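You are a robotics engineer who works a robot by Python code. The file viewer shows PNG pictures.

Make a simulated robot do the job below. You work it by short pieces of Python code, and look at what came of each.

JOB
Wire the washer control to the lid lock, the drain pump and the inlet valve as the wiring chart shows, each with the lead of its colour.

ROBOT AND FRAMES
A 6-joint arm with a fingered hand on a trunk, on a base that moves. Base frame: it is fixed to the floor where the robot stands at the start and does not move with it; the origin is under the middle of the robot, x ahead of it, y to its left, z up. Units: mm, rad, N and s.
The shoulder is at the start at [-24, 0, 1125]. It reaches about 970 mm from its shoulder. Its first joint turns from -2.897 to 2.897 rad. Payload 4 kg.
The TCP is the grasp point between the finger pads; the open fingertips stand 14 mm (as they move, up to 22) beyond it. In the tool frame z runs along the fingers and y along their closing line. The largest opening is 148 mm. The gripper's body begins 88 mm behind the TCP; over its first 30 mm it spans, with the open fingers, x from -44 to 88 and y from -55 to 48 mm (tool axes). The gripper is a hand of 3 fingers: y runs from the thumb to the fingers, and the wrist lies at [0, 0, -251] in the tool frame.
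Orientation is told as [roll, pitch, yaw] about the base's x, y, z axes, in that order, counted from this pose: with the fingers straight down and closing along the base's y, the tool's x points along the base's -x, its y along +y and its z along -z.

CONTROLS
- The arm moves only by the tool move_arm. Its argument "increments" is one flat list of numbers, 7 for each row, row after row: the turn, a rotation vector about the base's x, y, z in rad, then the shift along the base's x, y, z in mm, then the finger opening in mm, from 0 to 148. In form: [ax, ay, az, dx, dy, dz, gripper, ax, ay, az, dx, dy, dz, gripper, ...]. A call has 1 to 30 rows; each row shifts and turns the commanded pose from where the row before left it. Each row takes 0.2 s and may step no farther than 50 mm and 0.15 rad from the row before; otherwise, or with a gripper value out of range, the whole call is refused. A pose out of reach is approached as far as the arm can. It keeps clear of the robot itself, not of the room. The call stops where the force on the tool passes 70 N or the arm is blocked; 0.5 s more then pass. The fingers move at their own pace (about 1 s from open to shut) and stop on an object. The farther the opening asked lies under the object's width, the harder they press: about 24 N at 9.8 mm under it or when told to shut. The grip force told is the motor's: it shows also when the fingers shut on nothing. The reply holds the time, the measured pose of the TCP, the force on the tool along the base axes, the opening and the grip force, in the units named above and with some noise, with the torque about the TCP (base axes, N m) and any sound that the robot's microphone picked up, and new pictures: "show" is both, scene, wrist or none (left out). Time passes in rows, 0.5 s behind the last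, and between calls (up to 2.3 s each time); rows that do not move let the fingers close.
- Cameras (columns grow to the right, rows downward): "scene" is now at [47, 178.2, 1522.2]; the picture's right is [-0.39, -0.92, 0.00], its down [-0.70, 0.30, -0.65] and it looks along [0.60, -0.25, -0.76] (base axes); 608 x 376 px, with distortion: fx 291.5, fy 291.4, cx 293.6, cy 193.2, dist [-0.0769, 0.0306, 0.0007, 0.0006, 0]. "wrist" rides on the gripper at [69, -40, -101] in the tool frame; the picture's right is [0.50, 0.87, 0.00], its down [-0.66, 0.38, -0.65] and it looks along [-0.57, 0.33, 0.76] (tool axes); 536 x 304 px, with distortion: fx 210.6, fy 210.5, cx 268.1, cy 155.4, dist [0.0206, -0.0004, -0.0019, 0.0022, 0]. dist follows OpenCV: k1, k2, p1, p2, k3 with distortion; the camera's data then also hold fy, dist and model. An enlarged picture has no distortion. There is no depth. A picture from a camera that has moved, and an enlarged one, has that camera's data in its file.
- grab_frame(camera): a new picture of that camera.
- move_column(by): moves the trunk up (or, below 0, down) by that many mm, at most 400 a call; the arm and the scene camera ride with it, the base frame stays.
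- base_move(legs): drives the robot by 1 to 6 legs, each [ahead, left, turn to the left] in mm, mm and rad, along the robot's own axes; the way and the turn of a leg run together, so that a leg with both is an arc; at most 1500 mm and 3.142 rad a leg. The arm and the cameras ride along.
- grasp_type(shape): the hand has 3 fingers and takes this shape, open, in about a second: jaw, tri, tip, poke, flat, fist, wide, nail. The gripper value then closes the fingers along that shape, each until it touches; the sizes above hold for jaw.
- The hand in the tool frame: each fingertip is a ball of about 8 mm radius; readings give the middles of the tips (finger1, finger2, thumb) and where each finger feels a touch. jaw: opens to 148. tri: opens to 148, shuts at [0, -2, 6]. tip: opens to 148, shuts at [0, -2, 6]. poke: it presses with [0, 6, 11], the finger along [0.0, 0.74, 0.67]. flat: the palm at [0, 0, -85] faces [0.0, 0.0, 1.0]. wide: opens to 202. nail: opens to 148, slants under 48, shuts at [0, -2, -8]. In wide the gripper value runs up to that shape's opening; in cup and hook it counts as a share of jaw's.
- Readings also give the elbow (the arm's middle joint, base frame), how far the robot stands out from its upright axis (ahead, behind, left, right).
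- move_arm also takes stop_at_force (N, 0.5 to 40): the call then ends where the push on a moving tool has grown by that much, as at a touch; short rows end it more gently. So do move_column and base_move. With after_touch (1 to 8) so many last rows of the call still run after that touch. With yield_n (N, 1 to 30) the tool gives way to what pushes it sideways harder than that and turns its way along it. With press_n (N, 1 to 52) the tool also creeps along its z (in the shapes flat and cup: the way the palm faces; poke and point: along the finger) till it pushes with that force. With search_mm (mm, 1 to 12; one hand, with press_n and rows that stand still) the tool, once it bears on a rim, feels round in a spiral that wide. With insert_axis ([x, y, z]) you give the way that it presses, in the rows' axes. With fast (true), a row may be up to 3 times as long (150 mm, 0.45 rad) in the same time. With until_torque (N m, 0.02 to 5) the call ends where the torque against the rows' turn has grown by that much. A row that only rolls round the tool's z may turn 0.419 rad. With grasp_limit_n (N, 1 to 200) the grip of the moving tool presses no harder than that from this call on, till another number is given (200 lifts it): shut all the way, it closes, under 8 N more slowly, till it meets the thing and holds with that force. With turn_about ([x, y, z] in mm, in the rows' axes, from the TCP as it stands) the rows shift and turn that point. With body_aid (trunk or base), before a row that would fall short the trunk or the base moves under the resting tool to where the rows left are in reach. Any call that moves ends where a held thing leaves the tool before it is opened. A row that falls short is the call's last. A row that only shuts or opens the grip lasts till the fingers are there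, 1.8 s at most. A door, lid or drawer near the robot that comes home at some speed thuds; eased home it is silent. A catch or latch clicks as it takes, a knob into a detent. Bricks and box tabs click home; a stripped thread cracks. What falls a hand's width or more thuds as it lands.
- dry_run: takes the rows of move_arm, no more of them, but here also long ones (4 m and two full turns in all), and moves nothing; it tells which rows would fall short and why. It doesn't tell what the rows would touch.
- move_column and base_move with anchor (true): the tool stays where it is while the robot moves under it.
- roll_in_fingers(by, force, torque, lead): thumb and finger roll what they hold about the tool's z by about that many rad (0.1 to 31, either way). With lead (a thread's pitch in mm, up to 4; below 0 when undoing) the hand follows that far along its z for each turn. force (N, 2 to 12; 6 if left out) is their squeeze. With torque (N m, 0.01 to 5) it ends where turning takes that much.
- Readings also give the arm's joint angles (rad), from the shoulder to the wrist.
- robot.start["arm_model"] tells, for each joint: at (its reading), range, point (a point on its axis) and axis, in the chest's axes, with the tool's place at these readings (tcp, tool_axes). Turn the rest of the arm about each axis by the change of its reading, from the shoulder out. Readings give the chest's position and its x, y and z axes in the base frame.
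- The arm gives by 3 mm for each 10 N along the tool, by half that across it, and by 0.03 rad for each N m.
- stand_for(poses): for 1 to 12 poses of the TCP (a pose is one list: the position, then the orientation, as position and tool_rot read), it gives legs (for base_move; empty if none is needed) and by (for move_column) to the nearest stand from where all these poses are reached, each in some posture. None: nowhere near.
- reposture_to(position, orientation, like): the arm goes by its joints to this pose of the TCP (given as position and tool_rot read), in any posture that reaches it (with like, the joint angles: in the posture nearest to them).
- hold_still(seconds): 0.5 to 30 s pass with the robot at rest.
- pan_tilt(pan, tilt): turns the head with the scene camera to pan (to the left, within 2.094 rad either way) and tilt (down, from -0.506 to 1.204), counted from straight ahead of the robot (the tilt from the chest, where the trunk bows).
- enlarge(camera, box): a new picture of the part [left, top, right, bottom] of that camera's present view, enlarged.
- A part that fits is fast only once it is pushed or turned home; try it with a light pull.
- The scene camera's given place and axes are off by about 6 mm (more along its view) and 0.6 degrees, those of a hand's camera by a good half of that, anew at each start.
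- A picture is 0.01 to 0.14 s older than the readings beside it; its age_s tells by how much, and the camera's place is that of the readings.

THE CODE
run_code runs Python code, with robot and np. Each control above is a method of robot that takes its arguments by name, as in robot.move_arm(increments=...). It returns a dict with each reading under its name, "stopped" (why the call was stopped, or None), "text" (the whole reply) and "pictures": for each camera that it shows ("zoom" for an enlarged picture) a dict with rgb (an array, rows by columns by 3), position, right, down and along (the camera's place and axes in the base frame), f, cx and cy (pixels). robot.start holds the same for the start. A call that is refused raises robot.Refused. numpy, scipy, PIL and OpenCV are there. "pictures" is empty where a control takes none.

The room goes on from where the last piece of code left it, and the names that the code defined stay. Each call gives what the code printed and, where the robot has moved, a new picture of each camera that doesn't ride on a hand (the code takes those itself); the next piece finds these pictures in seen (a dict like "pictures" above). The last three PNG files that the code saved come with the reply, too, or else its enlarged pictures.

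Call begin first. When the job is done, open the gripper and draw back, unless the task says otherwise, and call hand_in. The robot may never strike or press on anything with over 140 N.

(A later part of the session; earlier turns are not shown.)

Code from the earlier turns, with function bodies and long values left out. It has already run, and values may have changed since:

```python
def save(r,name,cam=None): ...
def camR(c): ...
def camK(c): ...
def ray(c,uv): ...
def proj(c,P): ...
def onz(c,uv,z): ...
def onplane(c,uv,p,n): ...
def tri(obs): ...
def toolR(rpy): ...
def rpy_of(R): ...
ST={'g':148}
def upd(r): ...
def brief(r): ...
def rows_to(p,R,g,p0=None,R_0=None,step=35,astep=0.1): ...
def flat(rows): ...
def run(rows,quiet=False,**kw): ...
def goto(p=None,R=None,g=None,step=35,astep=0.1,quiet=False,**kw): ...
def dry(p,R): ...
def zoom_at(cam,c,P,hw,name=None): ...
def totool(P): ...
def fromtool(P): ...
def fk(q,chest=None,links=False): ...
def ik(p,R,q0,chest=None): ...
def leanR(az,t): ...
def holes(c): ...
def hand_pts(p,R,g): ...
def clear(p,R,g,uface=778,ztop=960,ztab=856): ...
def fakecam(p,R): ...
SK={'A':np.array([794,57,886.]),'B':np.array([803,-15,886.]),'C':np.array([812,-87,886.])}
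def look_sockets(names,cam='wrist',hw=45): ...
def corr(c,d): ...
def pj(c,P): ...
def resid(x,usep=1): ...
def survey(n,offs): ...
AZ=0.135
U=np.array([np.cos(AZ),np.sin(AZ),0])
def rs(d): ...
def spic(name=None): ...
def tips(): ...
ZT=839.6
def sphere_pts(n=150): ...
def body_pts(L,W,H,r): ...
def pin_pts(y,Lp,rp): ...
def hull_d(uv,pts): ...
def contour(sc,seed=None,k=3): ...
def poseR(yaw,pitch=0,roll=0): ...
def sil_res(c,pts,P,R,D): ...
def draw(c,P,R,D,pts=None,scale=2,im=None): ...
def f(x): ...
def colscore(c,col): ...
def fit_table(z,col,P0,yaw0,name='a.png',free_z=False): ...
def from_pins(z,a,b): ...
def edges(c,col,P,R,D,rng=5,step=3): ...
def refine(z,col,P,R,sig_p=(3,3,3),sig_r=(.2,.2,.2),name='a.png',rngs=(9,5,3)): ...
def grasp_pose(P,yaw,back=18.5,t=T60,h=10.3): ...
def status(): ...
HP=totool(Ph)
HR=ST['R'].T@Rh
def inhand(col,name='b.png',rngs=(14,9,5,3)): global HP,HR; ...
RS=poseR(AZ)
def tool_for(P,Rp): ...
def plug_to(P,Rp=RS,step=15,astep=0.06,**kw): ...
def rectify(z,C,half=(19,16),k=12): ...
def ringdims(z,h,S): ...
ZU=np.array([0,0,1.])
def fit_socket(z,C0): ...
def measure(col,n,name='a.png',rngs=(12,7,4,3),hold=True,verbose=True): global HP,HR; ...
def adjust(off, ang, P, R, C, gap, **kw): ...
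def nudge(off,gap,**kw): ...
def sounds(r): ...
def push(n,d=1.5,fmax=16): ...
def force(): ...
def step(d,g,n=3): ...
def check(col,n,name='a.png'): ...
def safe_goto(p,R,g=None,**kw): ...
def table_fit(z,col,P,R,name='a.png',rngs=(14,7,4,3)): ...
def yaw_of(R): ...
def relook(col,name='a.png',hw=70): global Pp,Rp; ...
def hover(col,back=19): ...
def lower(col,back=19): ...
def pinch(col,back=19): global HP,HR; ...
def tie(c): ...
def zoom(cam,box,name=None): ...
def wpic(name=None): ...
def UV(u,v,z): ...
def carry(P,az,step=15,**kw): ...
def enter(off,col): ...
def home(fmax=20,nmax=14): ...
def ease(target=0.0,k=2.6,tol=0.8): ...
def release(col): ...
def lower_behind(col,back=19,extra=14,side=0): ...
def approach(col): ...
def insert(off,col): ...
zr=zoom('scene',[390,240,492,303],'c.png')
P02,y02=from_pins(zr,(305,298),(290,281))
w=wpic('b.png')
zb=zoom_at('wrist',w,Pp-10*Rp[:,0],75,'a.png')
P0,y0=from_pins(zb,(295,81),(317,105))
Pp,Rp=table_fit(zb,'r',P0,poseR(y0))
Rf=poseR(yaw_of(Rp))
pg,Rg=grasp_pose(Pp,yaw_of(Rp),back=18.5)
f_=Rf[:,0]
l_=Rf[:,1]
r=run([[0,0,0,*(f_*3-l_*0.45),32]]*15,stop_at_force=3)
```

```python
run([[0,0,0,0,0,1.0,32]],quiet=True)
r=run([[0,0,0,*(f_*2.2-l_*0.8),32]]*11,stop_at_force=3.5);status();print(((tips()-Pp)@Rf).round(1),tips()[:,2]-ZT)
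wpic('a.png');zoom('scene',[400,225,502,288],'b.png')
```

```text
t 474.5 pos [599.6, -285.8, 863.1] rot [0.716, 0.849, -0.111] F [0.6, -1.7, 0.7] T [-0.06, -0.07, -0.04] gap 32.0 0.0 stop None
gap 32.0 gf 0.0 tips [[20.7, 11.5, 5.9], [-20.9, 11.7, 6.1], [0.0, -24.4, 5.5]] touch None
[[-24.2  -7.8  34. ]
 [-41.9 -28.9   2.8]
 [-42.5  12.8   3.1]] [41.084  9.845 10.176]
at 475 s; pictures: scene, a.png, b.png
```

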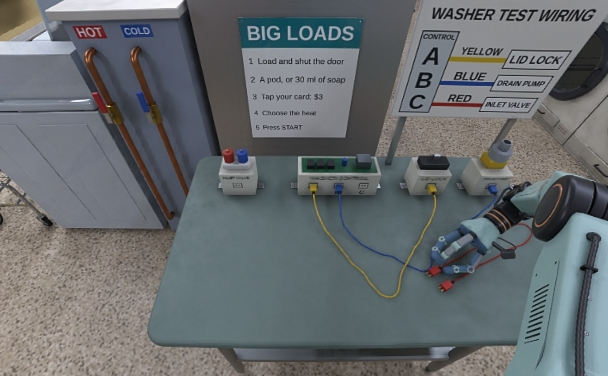

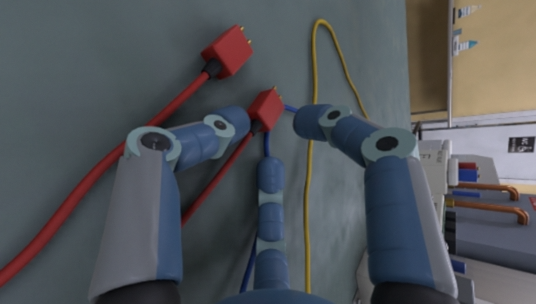

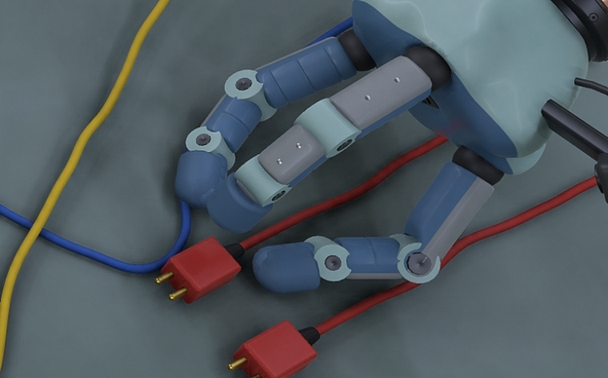

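```python
run([[0,0,0,*(l_*4.5+ZU*2.4),42]]+[[0,0,0,0,0,0,42]],quiet=True)
r=run([[0,0,0,*(f_*2+l_*0.3),42]]*7,stop_at_force=3.5);status();print(((tips()-Pp)@Rf).round(1),tips()[:,2]-ZT)
w=wpic();zoom_at('wrist',w,Pp-f_*15-l_*15,75,'a.png');zoom('scene',[400,230,502,293],'b.png')
```

```text
t 477.3 pos [587.0, -278.6, 864.6] rot [0.718, 0.847, -0.114] F [0.7, -2.1, 1.3] T [-0.04, -0.05, -0.04] gap 41.9 0.1 stop None
gap 41.9 gf 0.1 tips [[25.9, 14.4, 5.9], [-24.9, 14.0, 5.4], [-0.7, -29.1, 5.5]] touch None
[[ -8.2  -1.4  40.7]
 [-30.7 -26.5   2.7]
 [-30.9  22.9   2. ]] [47.738  9.749  9.054]
at 477 s; pictures: scene, a.png, b.png
```

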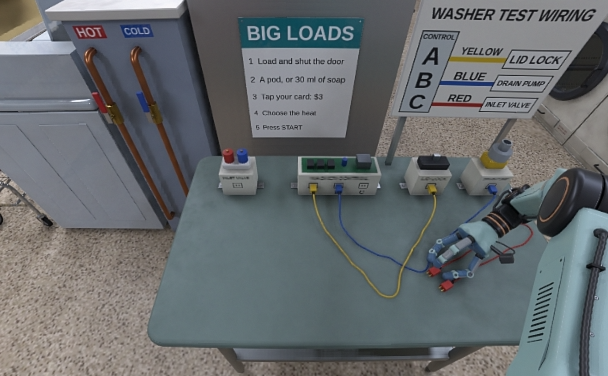

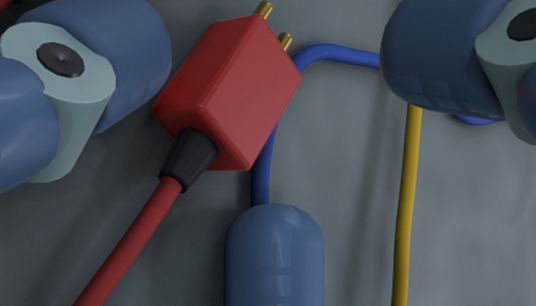

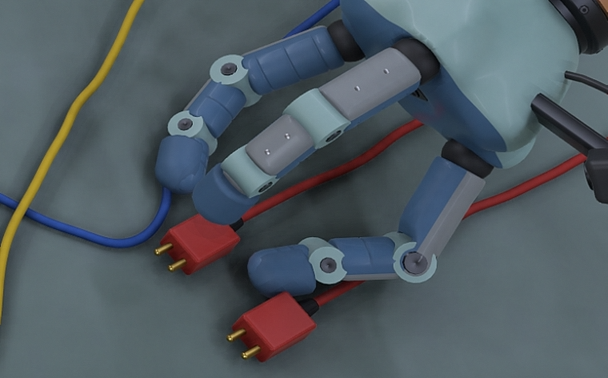

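```python
run([[0,0,0,0,0,0.5,42]],quiet=True)
r=run([[0,0,0,*(f_*2),42]]*7,stop_at_force=3.5);status()
relook('r',name='c.png')
w=wpic();zoom_at('wrist',w,Pp-f_*15-l_*15,75,'a.png');zoom('scene',[400,230,502,293],'b.png')
```

```text
t 479.7 pos [580.2, -265.7, 866.7] rot [0.718, 0.847, -0.112] F [1.1, -1.9, 1.0] T [-0.04, -0.05, -0.07] gap 41.1 0.0 stop None
gap 41.1 gf 0.0 tips [[25.9, 14.4, 5.9], [-25.0, 13.3, 7.1], [-0.7, -29.1, 5.5]] touch None
face [ 570.602 -256.81   847.658] ypr [ 2.174 -0.002  0.009] n 201 med px 0.24 sd [0.042 0.169 0.172 0.008 0.011 0.005]
tips in plug frame [[7.1, -2.4, 41.8], [-14.2, -26.9, 2.6], [-15.5, 22.0, 3.1]]
at 480 s; pictures: scene, c.png, a.png, b.png
```

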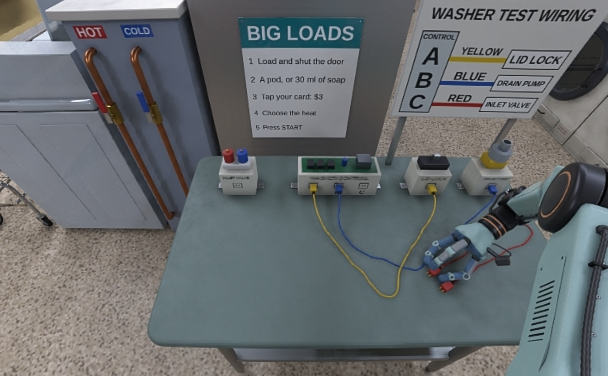

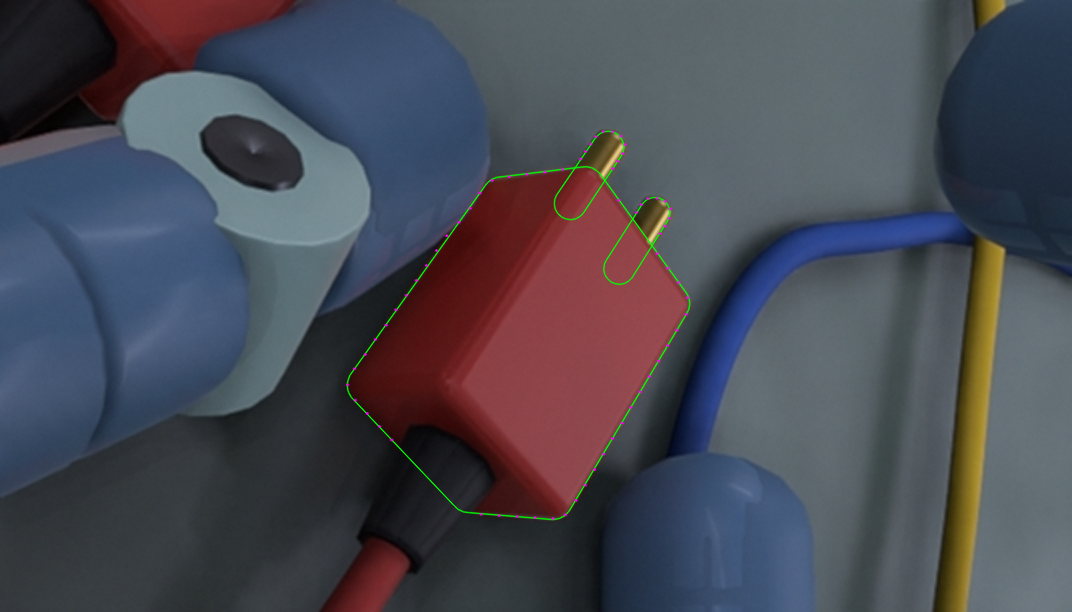

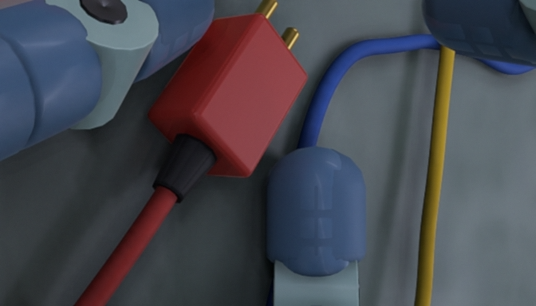

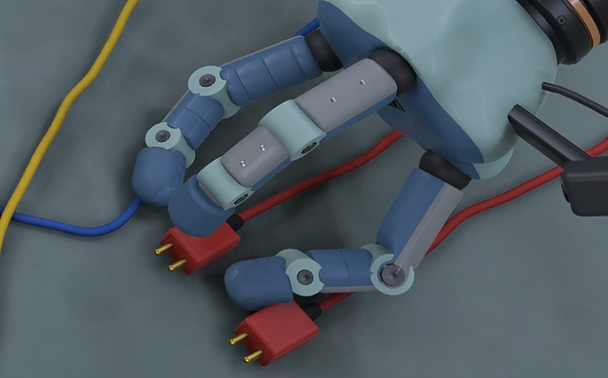

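```python
r=run([[0,0,0,*(ZU*1.5-f_*1.5),42]]*2);status()
run([[0,0,0,*(l_*2.0),34]]*1+[[0,0,0,0,0,0,34]]);status()
relook('r',name='c.png')
w=wpic();zoom_at('wrist',w,Pp-f_*15-l_*15,75,'a.png');zoom('scene',[400,230,502,293],'b.png')
```

```text
t 480.4 pos [578.8, -267.5, 868.2] rot [0.717, 0.848, -0.11] F [0.4, 0.1, -1.0] T [-0.02, -0.02, 0.0] gap 42.6 0.1 stop None
gap 42.6 gf 0.1 tips [[25.9, 14.4, 5.9], [-25.0, 14.9, 6.3], [-0.7, -29.1, 5.5]] touch None
t 481.3 pos [578.4, -269.1, 869.5] rot [0.718, 0.85, -0.11] F [-0.9, -0.6, 0.3] T [0.05, -0.01, 0.02] gap 33.3 0.0 stop None
gap 33.3 gf 0.0 tips [[16.3, 10.6, 4.0], [-17.7, 9.1, 3.9], [0.1, -22.1, 5.2]] touch None
face [ 568.227 -258.391  848.749] ypr [ 2.188 -0.008  0.006] n 145 med px 0.17 sd [0.064 0.331 0.322 0.009 0.011 0.007]
tips in plug frame [[-1.5, -3.3, 35.6], [-16.9, -18.8, 9.5], [-15.2, 17.1, 8.6]]
at 481 s; pictures: scene, c.png, a.png, b.png
```

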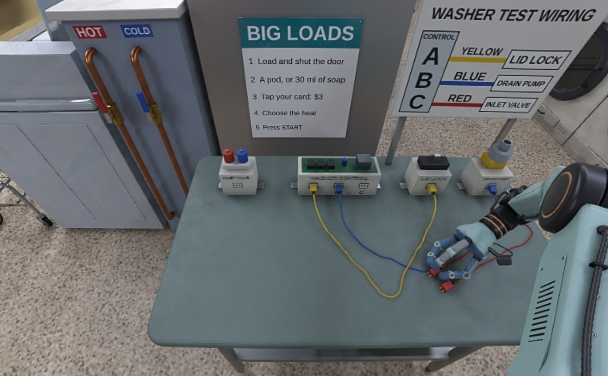

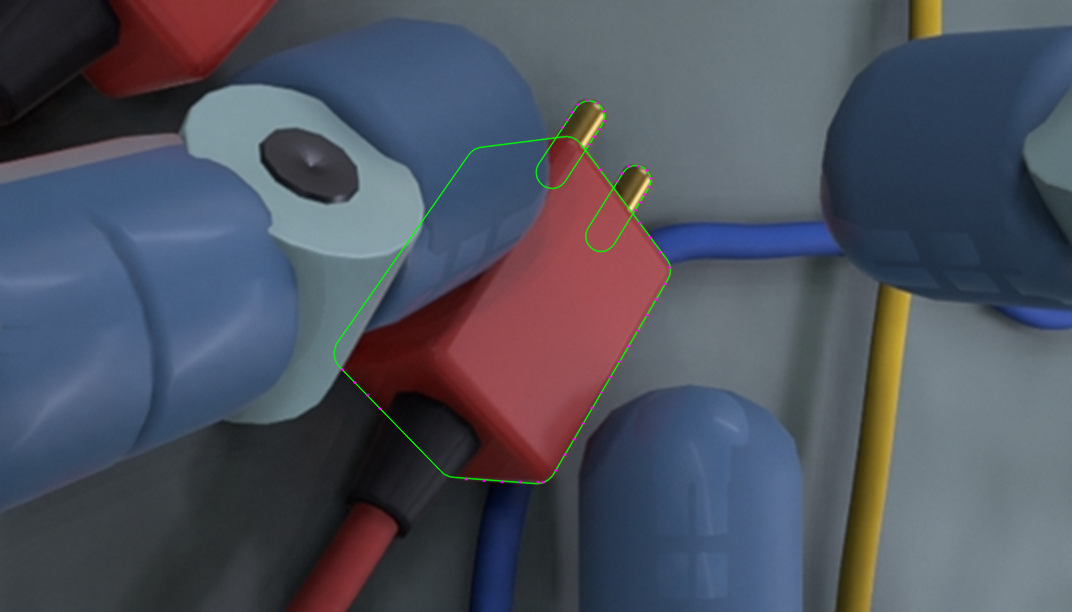

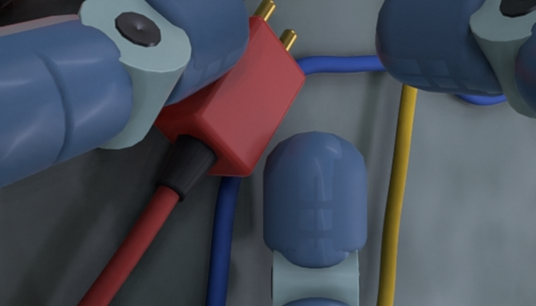

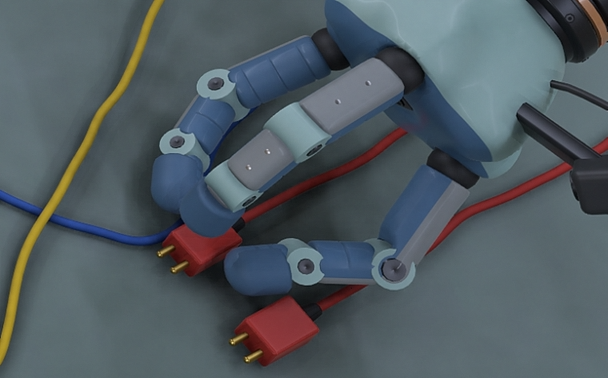

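```python
Pp0=Pp.copy();Rf=poseR(yaw_of(Rp));f_=Rf[:,0];l_=Rf[:,1]
pg,Rg=grasp_pose(Pp,yaw_of(Rp),back=18.5)
run([[0,0,0,0,0,5,34]],quiet=True)
run([[0,0,0,*(-f_*9),34]]*4+[[0,0,0,*(-f_*9+l_*1.0),32]]*4,quiet=True)
r=run([[0,0,0,0,0,-1,32]]*18,stop_at_force=2);status();print(((tips()-Pp)@Rf).round(1),tips()[:,2]-ZT,r['joint angles'])
zoom('scene',[400,225,502,288],'a.png')
run([[0,0,0,0,0,1.5,32]],quiet=True)
t=((tips()-Pp)@Rf)[1:].mean(0);d=f_*(-42-t[0])+l_*(-7.5-t[1])
r=run([[0,0,0,*(d/20),32]]*20,stop_at_force=4);status();print(((tips()-Pp)@Rf).round(1),tips()[:,2]-ZT)
zoom('scene',[400,225,502,288],'b.png');wpic('c.png')
```

```text
t 487.1 pos [617.8, -330.1, 862.2] rot [0.716, 0.85, -0.109] F [-0.2, 1.0, 0.8] T [-0.03, -0.01, 0.0] gap 32.4 0.0 stop stopped in row 14: the force on the tool changed by as much as was asked; the commanded pose now lies on the row's line, as far along as the tool got
gap 32.4 gf 0.0 tips [[21.6, 12.3, 6.1], [-20.5, 12.1, 6.6], [-0.4, -24.6, 6.2]] touch [None, None, [-4.7, -25.6, 15.3]]
[[-69.5   0.9  32. ]
 [-87.6 -19.7   0. ]
 [-87.8  22.2  -0.6]] [41.119  9.154  8.556] [0.628, 1.253, 0.0, 0.859, -2.66, -1.909, 1.398]
t 492.1 pos [598.6, -288.5, 863.4] rot [0.718, 0.847, -0.109] F [1.0, -1.1, 0.3] T [0.0, 0.0, -0.04] gap 32.3 0.0 stop None
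gap 32.3 gf 0.0 tips [[21.6, 12.3, 6.1], [-21.2, 12.0, 5.3], [-0.4, -24.6, 6.2]] touch None
[[-24.4  -7.4  33.2]
 [-44.  -28.4   1.4]
 [-42.7  13.7   0.5]] [42.301 10.5    9.691]
at 492 s; pictures: scene, a.png, b.png, c.png
```

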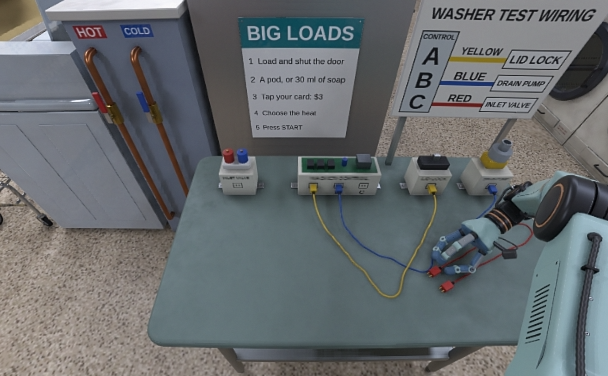

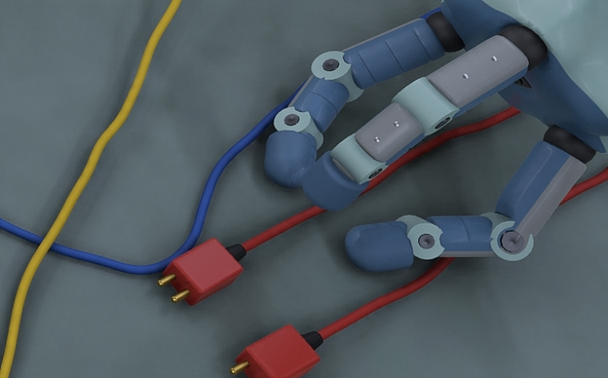

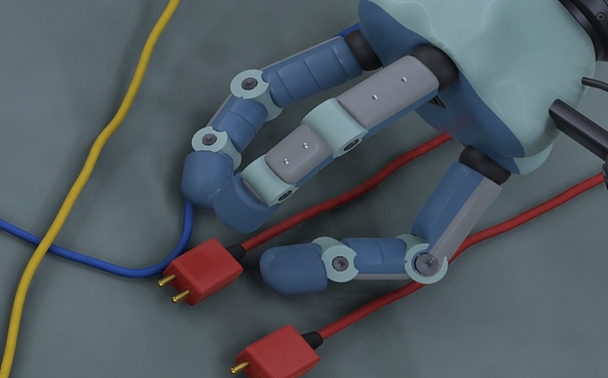

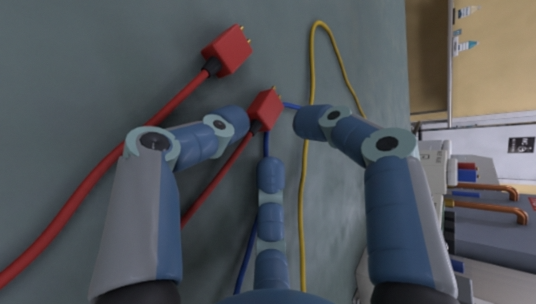

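```python
run([[0,0,0,*(l_*2.2+ZU*0.65),35]]+[[0,0,0,*(l_*2.2+ZU*0.65),38]]+[[0,0,0,0,0,0,38]],quiet=True)
r=run([[0,0,0,*(f_*2+l_*0.12),38]]*12,stop_at_force=4);status()
relook('r',name='c.png')
w=wpic();zoom_at('wrist',w,Pp-f_*15-l_*15,75,'a.png');zoom('scene',[400,230,502,293],'b.png')
```

```text
t 495.9 pos [579.8, -272.4, 865.6] rot [0.717, 0.847, -0.114] F [1.2, -1.8, 0.8] T [-0.02, -0.06, -0.11] gap 37.9 0.0 stop None
gap 37.9 gf 0.0 tips [[22.6, 12.9, 5.3], [-23.6, 13.2, 6.4], [-0.4, -27.3, 6.0]] touch None
face [ 567.901 -258.135  847.751] ypr [ 2.177 -0.002  0.004] n 186 med px 0.27 sd [0.045 0.213 0.2   0.009 0.011 0.005]
tips in plug frame [[-0.9, -1.6, 37.8], [-20.1, -24.9, 2.7], [-20.1, 21.8, 2.7]]
at 496 s; pictures: scene, c.png, a.png, b.png
```

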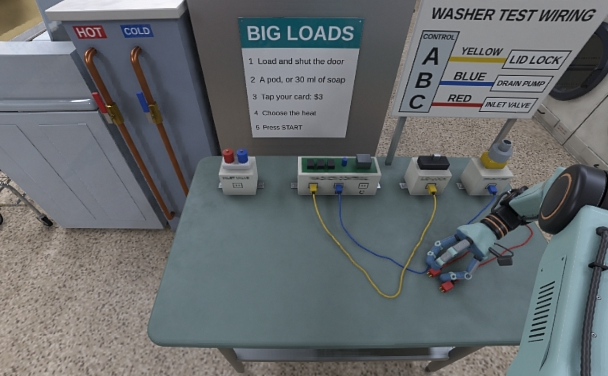

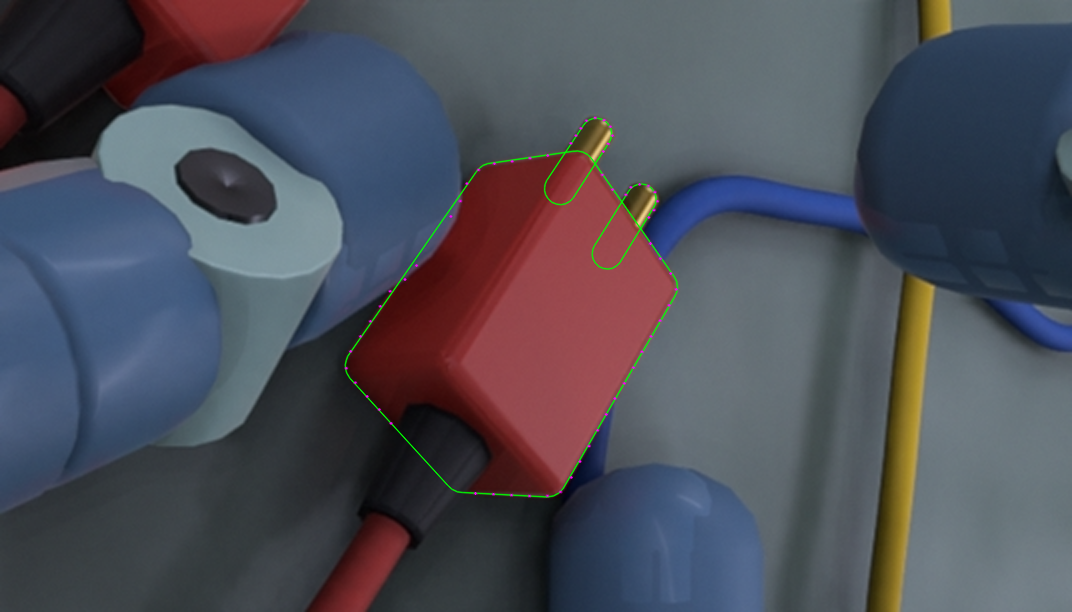

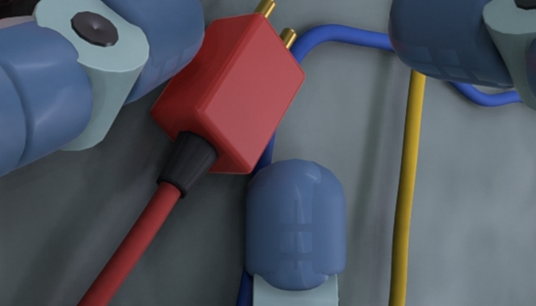

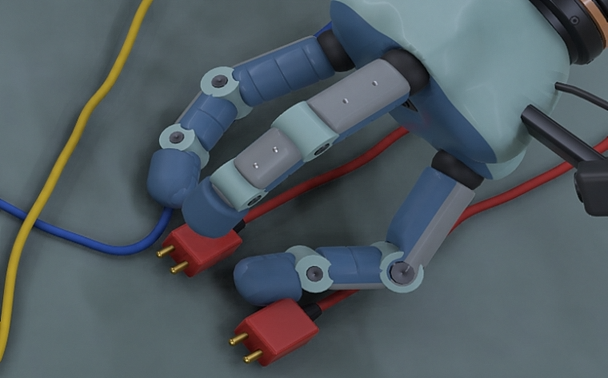

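```python
Rf=poseR(yaw_of(Rp));f_=Rf[:,0];l_=Rf[:,1]
z=zoom_at('wrist',w,Pp-f_*15-l_*15,75)
for uv in [(340,35),(303,52),(268,150),(258,175),(243,285)]: print(uv,((onz(z,uv,ZT+2.2)-Pp)@Rf).round(1))
print(((tips()-Pp)@Rf).round(1))
```

```text
(340, 35) [ 26.  -21.4  -6. ]
(303, 52) [ 13.3 -14.5  -6. ]
(268, 150) [-10.6 -19.9  -6. ]
(258, 175) [-16.5 -20.9  -6. ]
(243, 285) [-36.5 -32.1  -6. ]
[[ -0.9  -1.6  37.8]
 [-20.1 -24.9   2.7]
 [-20.1  21.8   2.7]]
at 496 s; pictures: 786_zoom.png
```

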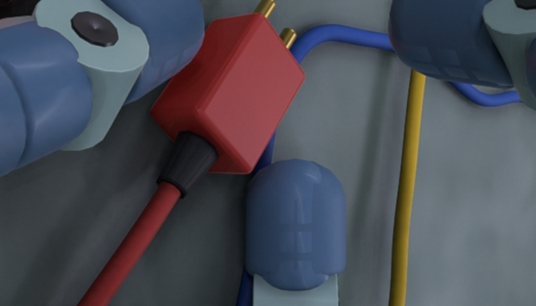

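```python
run([[0,0,0,*(l_*1.5+f_*1.5+ZU*1.0),34]]+[[0,0,0,0,0,0,34]],quiet=True)
run([[0,0,0,0,0,-0.5,30]]*2,quiet=True);run([[0,0,0,0,0,-0.5,26]]*2,quiet=True)
r=run([[0,0,0,0,0,-0.3,22]]*2+[[0,0,0,0,0,0,19]]*3);status()
print([((fromtool(t)-Pp)@Rf).round(1).tolist() if t is not None else None for t in r.get('touch') or []])
zoom('scene',[400,230,502,293],'a.png')
r=run([[0,0,0,*(l_*2),19]]*10,stop_at_force=4);status()
zoom('scene',[400,238,502,301],'b.png');wpic('c.png')
```

```text
t 499.9 pos [578.5, -270.6, 864.3] rot [0.717, 0.846, -0.109] F [-0.3, -0.17, 0.78] T [-0.01, 0.03, -0.01] gap 19.8 3.5 stop None
gap 19.8 gf 3.5 tips [[10.3, 5.3, 3.6], [-9.2, 10.0, 3.7], [0.4, -16.8, 5.0]] touch [None, [-12.4, 3.8, 7.1], [-2.7, -11.2, 6.8]]
[None, [-14.6, -11.1, 5.4], [-14.3, 6.7, 6.2]]
t 502.1 pos [566.7, -278.3, 864.5] rot [0.719, 0.848, -0.109] F [-0.1, 0.3, 1.4] T [0.01, 0.01, 0.01] gap 19.0 0.2 stop stopped in row 9: the held thing left the tool; the commanded pose is now the measured one
gap 19.0 gf 0.2 tips [[15.0, 8.9, 5.9], [-16.0, 9.6, 6.0], [0.0, -18.0, 5.3]] touch [None, [-13.0, 4.1, 6.1], [-3.9, -11.5, 6.8]]
at 502 s; pictures: scene, a.png, b.png, c.png
```

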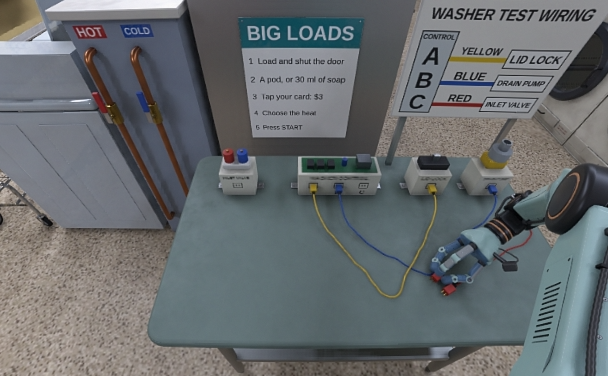

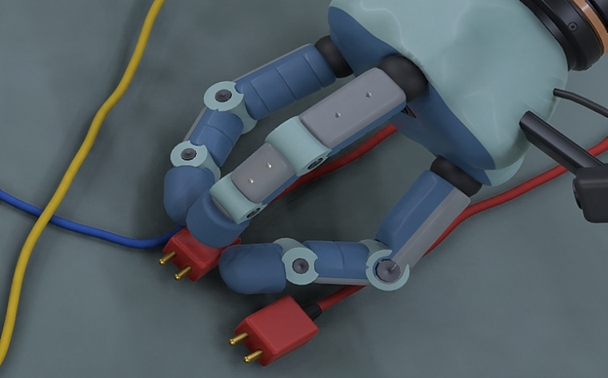

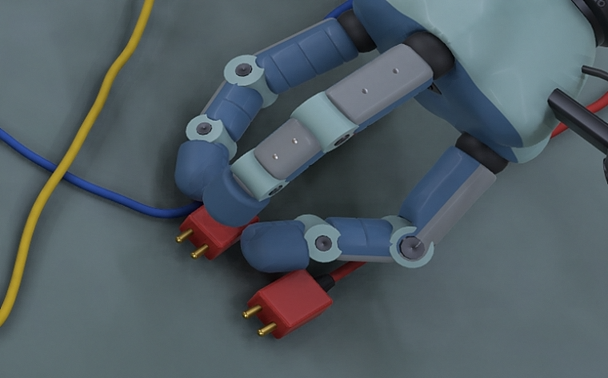

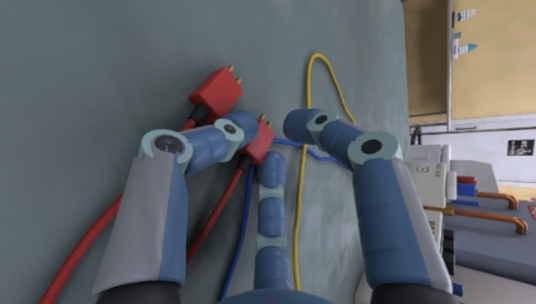

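```python
run([[0,0,0,0,0,1.5,28]]*2,quiet=True);run([[0,0,0,0,0,8,34]]*3,quiet=True);run([[0,0,0,0,0,4,56]]*3,quiet=True)
upd(robot.hold_still(seconds=1.5))
zr=zoom('scene',[390,240,492,303],'b.png')
Pp=Pp+l_*15;w=wpic('c.png');zb=zoom_at('wrist',w,Pp-f_*10,75,'a.png')
```

```text
at 506 s; pictures: scene, b.png, c.png, a.png
```

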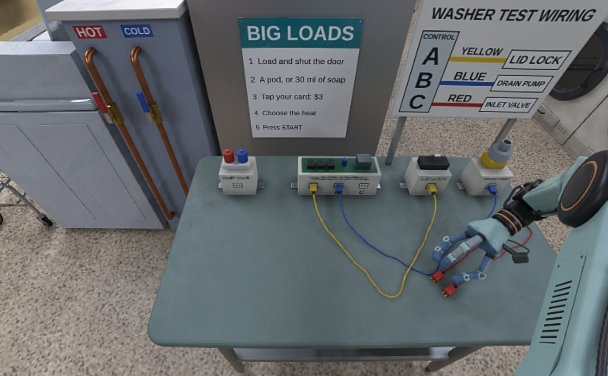

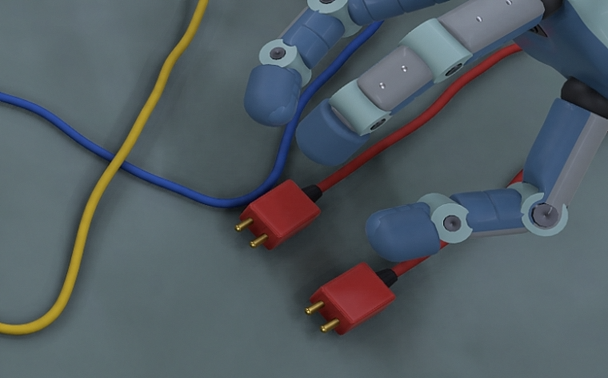

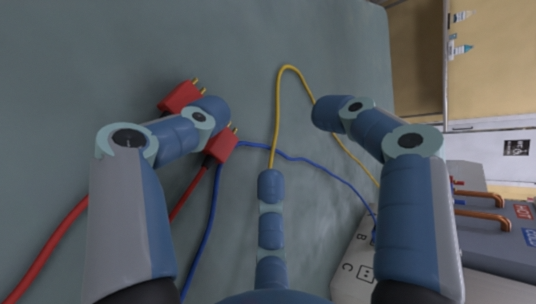

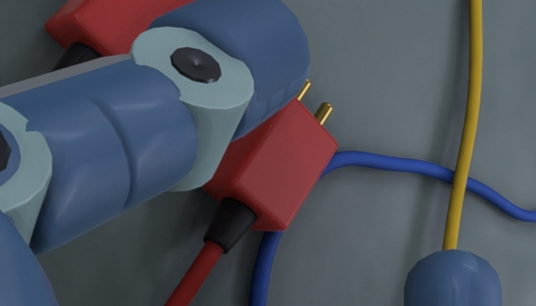

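```python
P0,y0=from_pins(zb,(307,84),(328,107));Pp,Rp=table_fit(zb,'r',P0,poseR(y0))
Rf=poseR(yaw_of(Rp));f_=Rf[:,0];l_=Rf[:,1]
for uv in [(380,22),(335,62),(298,110),(281,150),(268,185),(240,202),(210,199),(160,181),(60,120)]: print(uv,((onz(zr,uv,ZT+2.2)-Pp)@Rf).round(1))
for uv in [(258,300),(268,240),(332,162),(350,158),(400,165)]: print(uv,((onz(zb,uv,ZT+2.2)-Pp)@Rf).round(1))
P02,y02=from_pins(zr,(324,329),(309,311));print(((P02-Pp)@Rf).round(1),y02,P02@RS)
```

```text
face [ 555.55  -264.175  847.571] ypr [ 2.226 -0.006  0.008] n 116 med px 0.13 sd [0.077 0.37  0.475 0.012 0.015 0.008]
(380, 22) [-134.   -46.8   -5.8]
(335, 62) [-97.9 -42.2  -5.8]
(298, 110) [-63.  -33.1  -5.8]
(281, 150) [-40.6 -22.8  -5.8]
(268, 185) [-22.3 -13.6  -5.8]
(240, 202) [ -5.2 -14.   -5.8]
(210, 199) [  5.2 -21.5  -5.8]
(160, 181) [ 18.2 -38.6  -5.8]
(60, 120) [ 36.  -83.   -5.8]
(258, 300) [-37.6 -19.6  -5.8]
(268, 240) [-25.  -13.4  -5.8]
(332, 162) [  1.6 -17.2  -5.8]
(350, 158) [  6.2 -21.1  -5.8]
(400, 165) [ 16.4 -36.3  -5.8]
[ 3.  40.6 -0.7] 2.1568541272185917 [ 478.235 -354.136  846.9  ]
at 506 s; pictures: a.png
```

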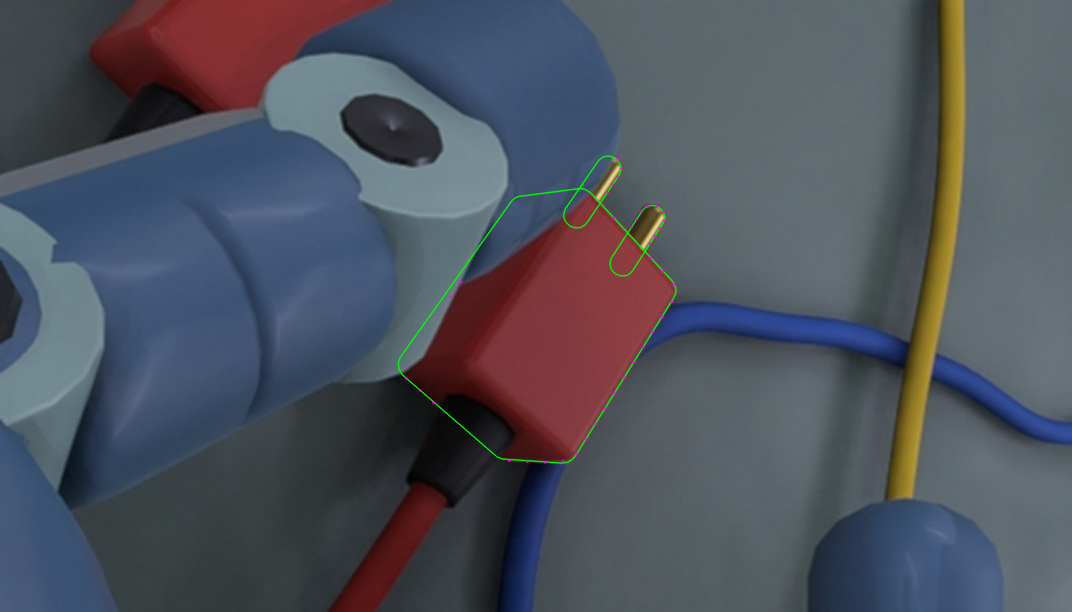

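```python
pg,Rg=grasp_pose(Pp,yaw_of(Rp),back=18.5)
safe_goto(pg+[0,0,30]-f_*8-l_*3,Rg,g=46,quiet=True);run([[0,0,0,0,0,0,39]]*2,quiet=True)
r=lower_behind('r',back=18.5,side=-3.5)
w=wpic();zoom_at('wrist',w,Pp-f_*15-l_*15,75,'c.png');zoom('scene',[400,238,502,301],'b.png')
```

```text
t 510.4 pos [578.1, -289.6, 867.0] rot [0.718, 0.848, -0.055] F [-0.2, 0.2, -0.5] T [-0.03, -0.06, 0.0] gap 34.2 0.1 stop None
gap 34.2 gf 0.1 tips [[22.1, 12.5, 6.2], [-21.4, 11.4, 5.6], [0.4, -25.7, 5.9]] touch None
face [ 554.897 -266.621  847.179] ypr [ 2.224 -0.008  0.004] n 142 med px 0.24 sd [0.044 0.289 0.248 0.009 0.012 0.006]
tips in plug frame [[-14.3, -4.2, 38.7], [-33.8, -25.1, 5.9], [-33.5, 18.0, 6.0]]
t 512.1 pos [567.4, -278.1, 865.3] rot [0.718, 0.848, -0.057] F [0.2, -0.2, 0.3] T [0.0, 0.0, 0.04] gap 39.3 0.1 stop None
gap 39.3 gf 0.1 tips [[23.8, 13.7, 6.4], [-23.9, 14.1, 6.3], [0.0, -28.6, 5.8]] touch None
face [ 555.704 -263.526  846.042] ypr [ 2.223 -0.004  0.009] n 192 med px 0.24 sd [0.039 0.189 0.181 0.008 0.011 0.005]
tips in plug frame [[0.5, -0.4, 39.9], [-20.0, -24.6, 4.3], [-20.8, 24.3, 3.9]]
at 512 s; pictures: scene, a.png, c.png, b.png
```

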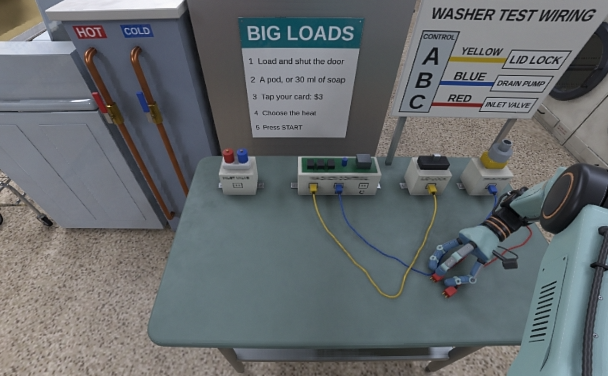

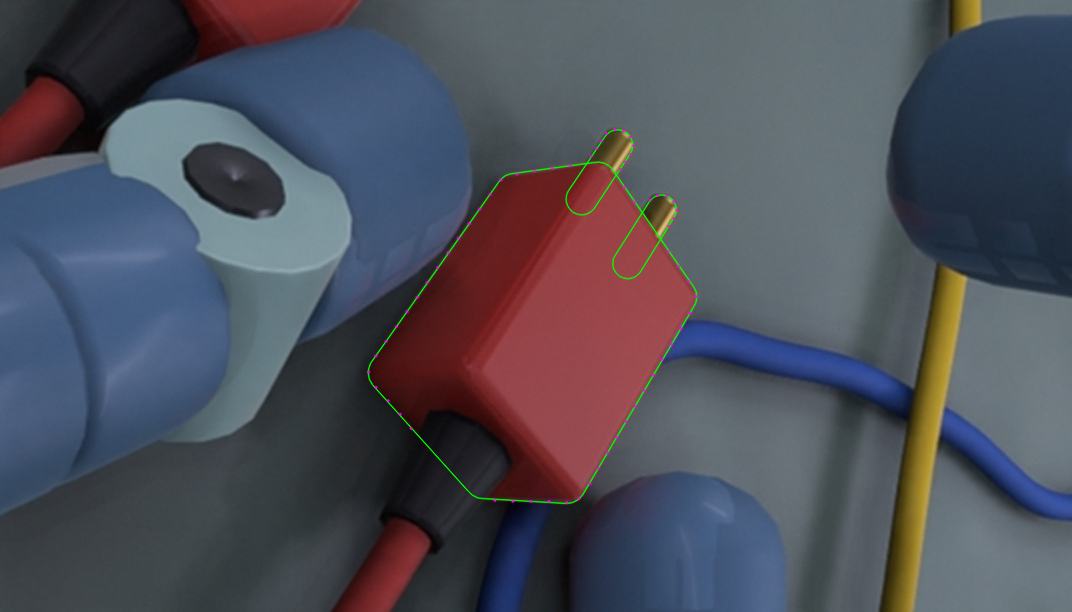

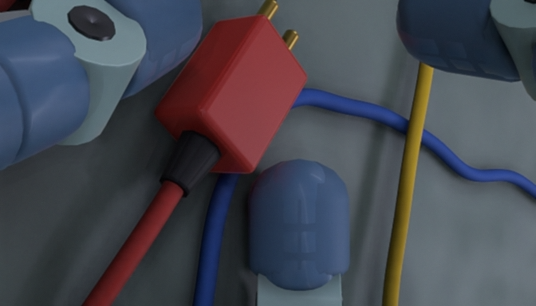

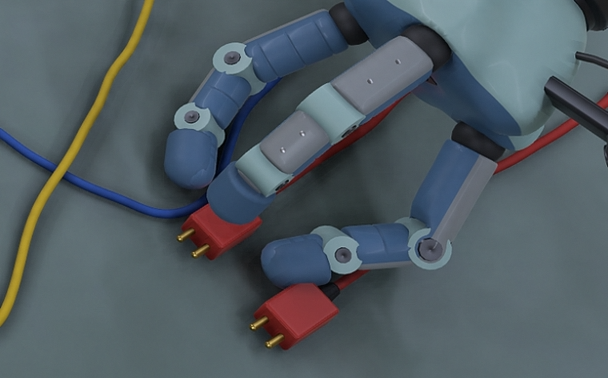

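```python
pinch('r',back=17.5)
r=run([[0,0,0,0,0,3,5]]*4);status()
z,P,R=inhand('r',name='a.png')
zoom('scene',[400,238,502,301],'b.png');wpic('c.png')
```

```text
t 516.2 pos [565.1, -279.3, 863.3] rot [0.716, 0.849, -0.057] F [-0.8, 0.1, 2.2] T [-0.01, 0.02, -0.03] gap 30.3 0.0 stop stopped in row 11: the force on the tool changed by as much as was asked; the commanded pose now lies on the row's line, as far along as the tool got
gap 30.3 gf 0.0 tips [[19.7, 12.1, 5.4], [-20.6, 12.3, 6.4], [-0.4, -22.6, 6.3]] touch [None, None, [-4.8, -24.9, 14.6]]
t 518.7 pos [565.0, -278.0, 860.1] rot [0.716, 0.849, -0.057] F [0.1, -0.1, 1.0] T [-0.01, -0.01, 0.01] gap 26.4 0.0 stop stopped in row 5: the force on the tool changed by as much as was asked; the commanded pose now lies on the row's line, as far along as the tool got
gap 26.4 gf 0.0 tips [[17.9, 10.4, 5.6], [-17.0, 11.1, 6.3], [-0.2, -20.7, 5.9]] touch [None, None, [-4.5, -22.3, 14.6]]
t 520.0 pos [565.3, -277.9, 859.8] rot [0.716, 0.849, -0.057] F [0.3, 1.5, 0.9] T [-0.02, -0.01, -0.03] gap 22.3 3.0 stop None
gap 22.3 gf 3.0 tips [[10.1, 6.4, 3.2], [-11.6, 9.9, 3.5], [-0.2, -18.3, 5.4]] touch [None, [-9.6, 3.8, 4.2], [-1.8, -12.5, 5.5]]
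16 6.5 [None, [-15.8, -7.7, 6.5], [-16.5, 10.7, 2.9]]
11 12.8 [[-7.9, -3.8, 11.6], [-15.7, -7.9, 9.1], [-16.5, 9.1, 4.5]]
5 23.6 [[-9.0, -2.5, 12.6], [-15.7, -8.6, 10.4], [-16.5, 10.0, 6.8]]
face [ 552.689 -263.889  850.056] ypr [ 2.342  0.062 -0.149] n 122 med px 0.44 sd [0.041 0.307 0.261 0.01  0.012 0.006]
[ 0.947 -1.238 22.012]
t 524.5 pos [564.7, -279.4, 871.6] rot [0.717, 0.846, -0.058] F [0.3, -0.5, 0.8] T [-0.04, 0.02, -0.02] gap 16.6 16.4 stop None
gap 16.6 gf 16.4 tips [[4.1, 2.0, 0.7], [-8.3, 11.1, 4.4], [0.4, -15.9, 5.1]] touch [[-1.2, 4.2, 8.0], [-6.2, 6.0, 4.2], [-1.6, -11.1, 4.8]]
face [ 552.11  -265.042  859.018] ypr [ 2.314  0.149 -0.188] n 114 med px 0.39 sd [0.042 0.318 0.282 0.01  0.011 0.006]
in tool [-0.421 -1.619 22.588]
at 525 s; pictures: scene, a.png, b.png, c.png
```

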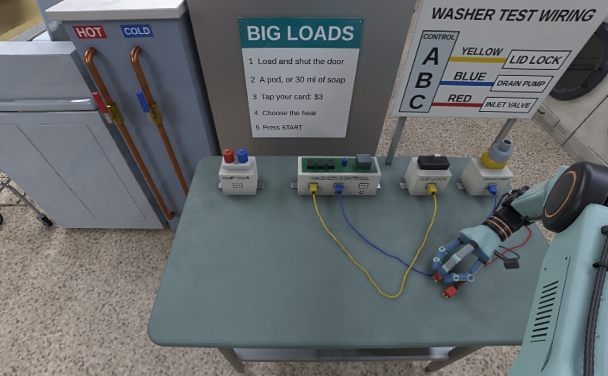

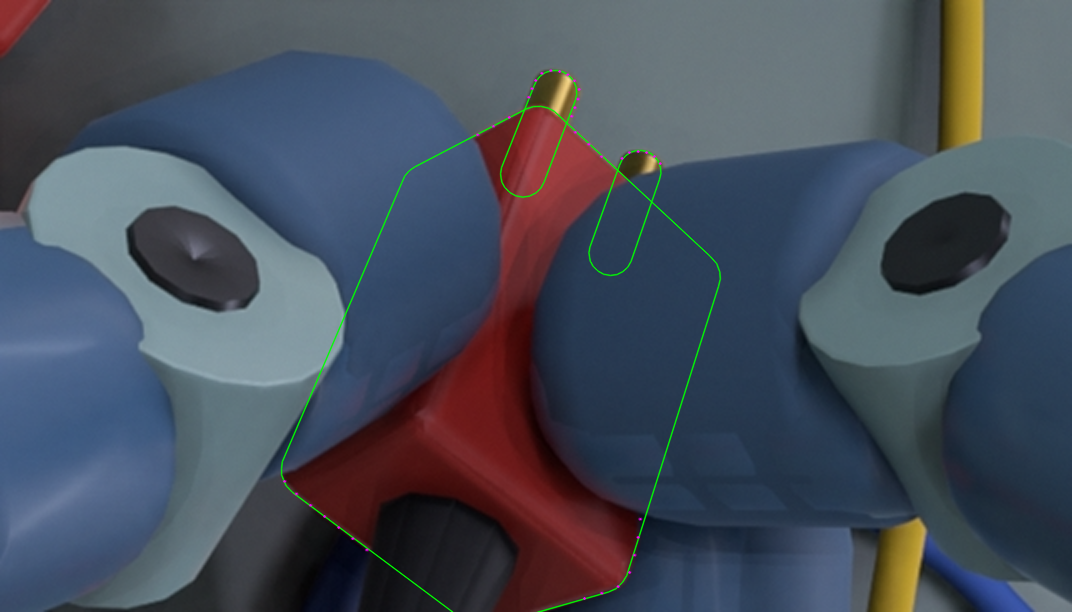

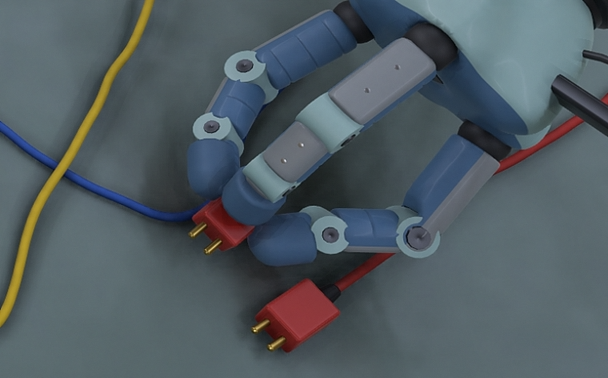

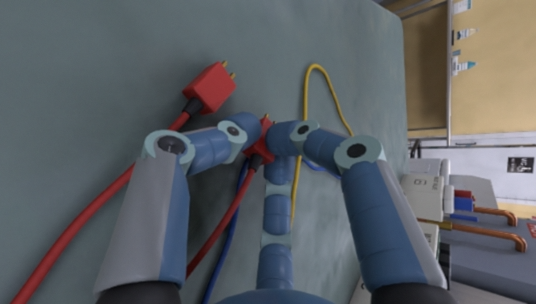

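```python
def contacts():
    return [((np.array(t)-HP)@HR).round(1).tolist() if t is not None else None for t in ST['r'].get('touch') or []]
print(contacts())
upd(robot.hold_still(seconds=4));z,P,R=inhand('r',name='a.png');print(contacts());status()
zoom('scene',[300,180,540,320],'b.png')
```

```text
[[-12.6, -5.1, 6.6], [-17.9, -8.6, 3.8], [-17.1, 8.9, 3.4]]
face [ 551.775 -265.139  859.371] ypr [ 2.322  0.127 -0.184] n 122 med px 0.46 sd [0.041 0.308 0.27  0.009 0.011 0.006]
in tool [-0.005 -1.661 22.469]
[[-13.5, -5.8, 6.8], [-18.2, -9.3, 3.8], [-17.4, 8.0, 2.7]]
gap 17.0 gf 16.8 tips [[4.5, 3.4, 1.1], [-8.3, 11.1, 4.4], [0.4, -15.9, 5.1]] touch [[-0.9, 4.3, 7.4], [-6.4, 6.3, 4.4], [-1.8, -10.4, 5.3]]
at 530 s; pictures: scene, a.png, b.png
```

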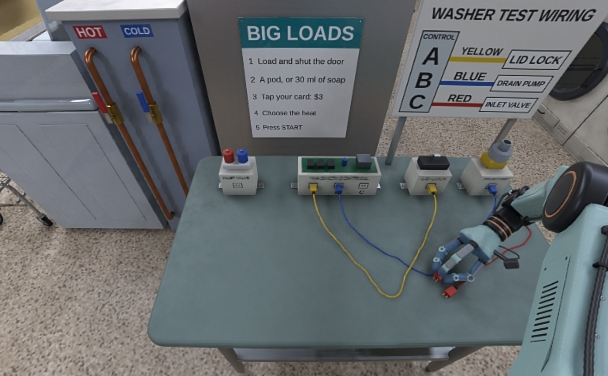

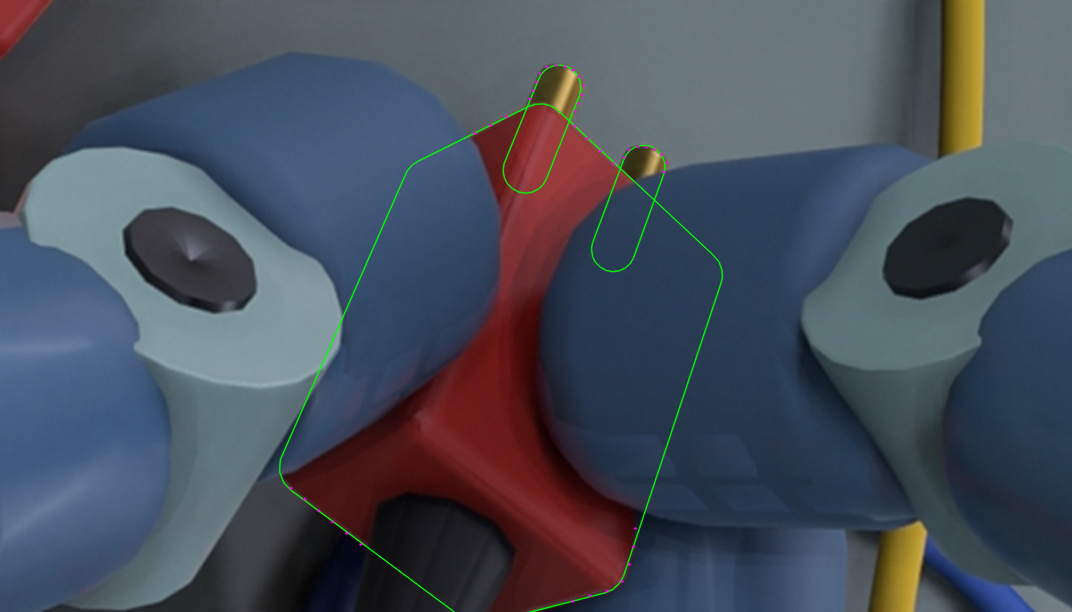

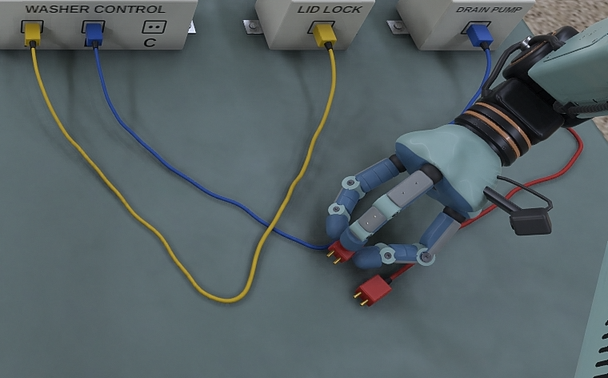

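```python
goto(ST['p']+[0,0,55],step=10,quiet=True)
carry(UV(620,-290,930),1.5)
z,P,R=inhand('r',name='a.png');print(contacts())
carry(UV(700,-215,920),0.7)
CUR='C';carry(SK[CUR]-U*45+ZU*6,AZ);status();print(ST['r']['joint angles'])
off,ang,P,R,C=measure('r',CUR,name='b.png',rngs=(16,9,5,3));print(contacts())
```

```text
t 534.6 pos [653.5, -226.6, 937.9] rot [0.615, 1.062, -0.97] F [0.3, 0.2, 0.3] T [0.0, -0.04, 0.03] gap 17.0 18.5 stop None
face [ 653.264 -206.158  928.075] ypr [ 1.499  0.018 -0.007] n 114 med px 0.25 sd [0.192 0.243 0.284 0.007 0.014 0.005]
in tool [-0.389 -2.044 22.495]
[[-13.5, -6.1, 8.0], [-17.8, -9.4, 4.2], [-16.9, 8.9, 4.1]]
t 538.3 pos [707.5, -132.1, 929.5] rot [0.634, 1.076, -1.753] F [-0.4, -0.6, -0.5] T [0.02, 0.01, 0.01] gap 16.9 20.4 stop None
t 540.8 pos [746.3, -93.3, 900.3] rot [0.63, 1.089, -2.329] F [-1.1, -0.5, -0.2] T [-0.02, 0.0, -0.05] gap 17.6 20.1 stop None
gap 17.6 gf 20.1 tips [[4.4, 2.1, 1.2], [-7.7, 12.0, 2.5], [-0.1, -15.1, 5.1]] touch [[-1.4, 2.5, 7.1], [-5.8, 6.7, 4.5], [-1.1, -10.3, 4.9]]
[-0.028, 0.735, 0.0, 2.215, 0.038, -1.127, 1.265]
face [766.607 -89.911 889.821] ypr [ 0.114  0.075 -0.051] n 95 med px 0.28 sd [0.324 0.167 0.324 0.016 0.009 0.006]
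socket dev [ 1.077 -0.884  0.493] [17, 17, 21, 21] | tip offset u,v,z [-38.391   0.626   4.182] ypr [-0.021  0.075 -0.051] HP [-1.643 -1.382 23.09 ] F [-0.33, -0.74, -0.08]
[[-14.3, -3.9, 6.5], [-18.5, -9.4, 4.1], [-17.7, 8.7, 3.7]]
at 542 s; pictures: scene, a.png, b.png
```

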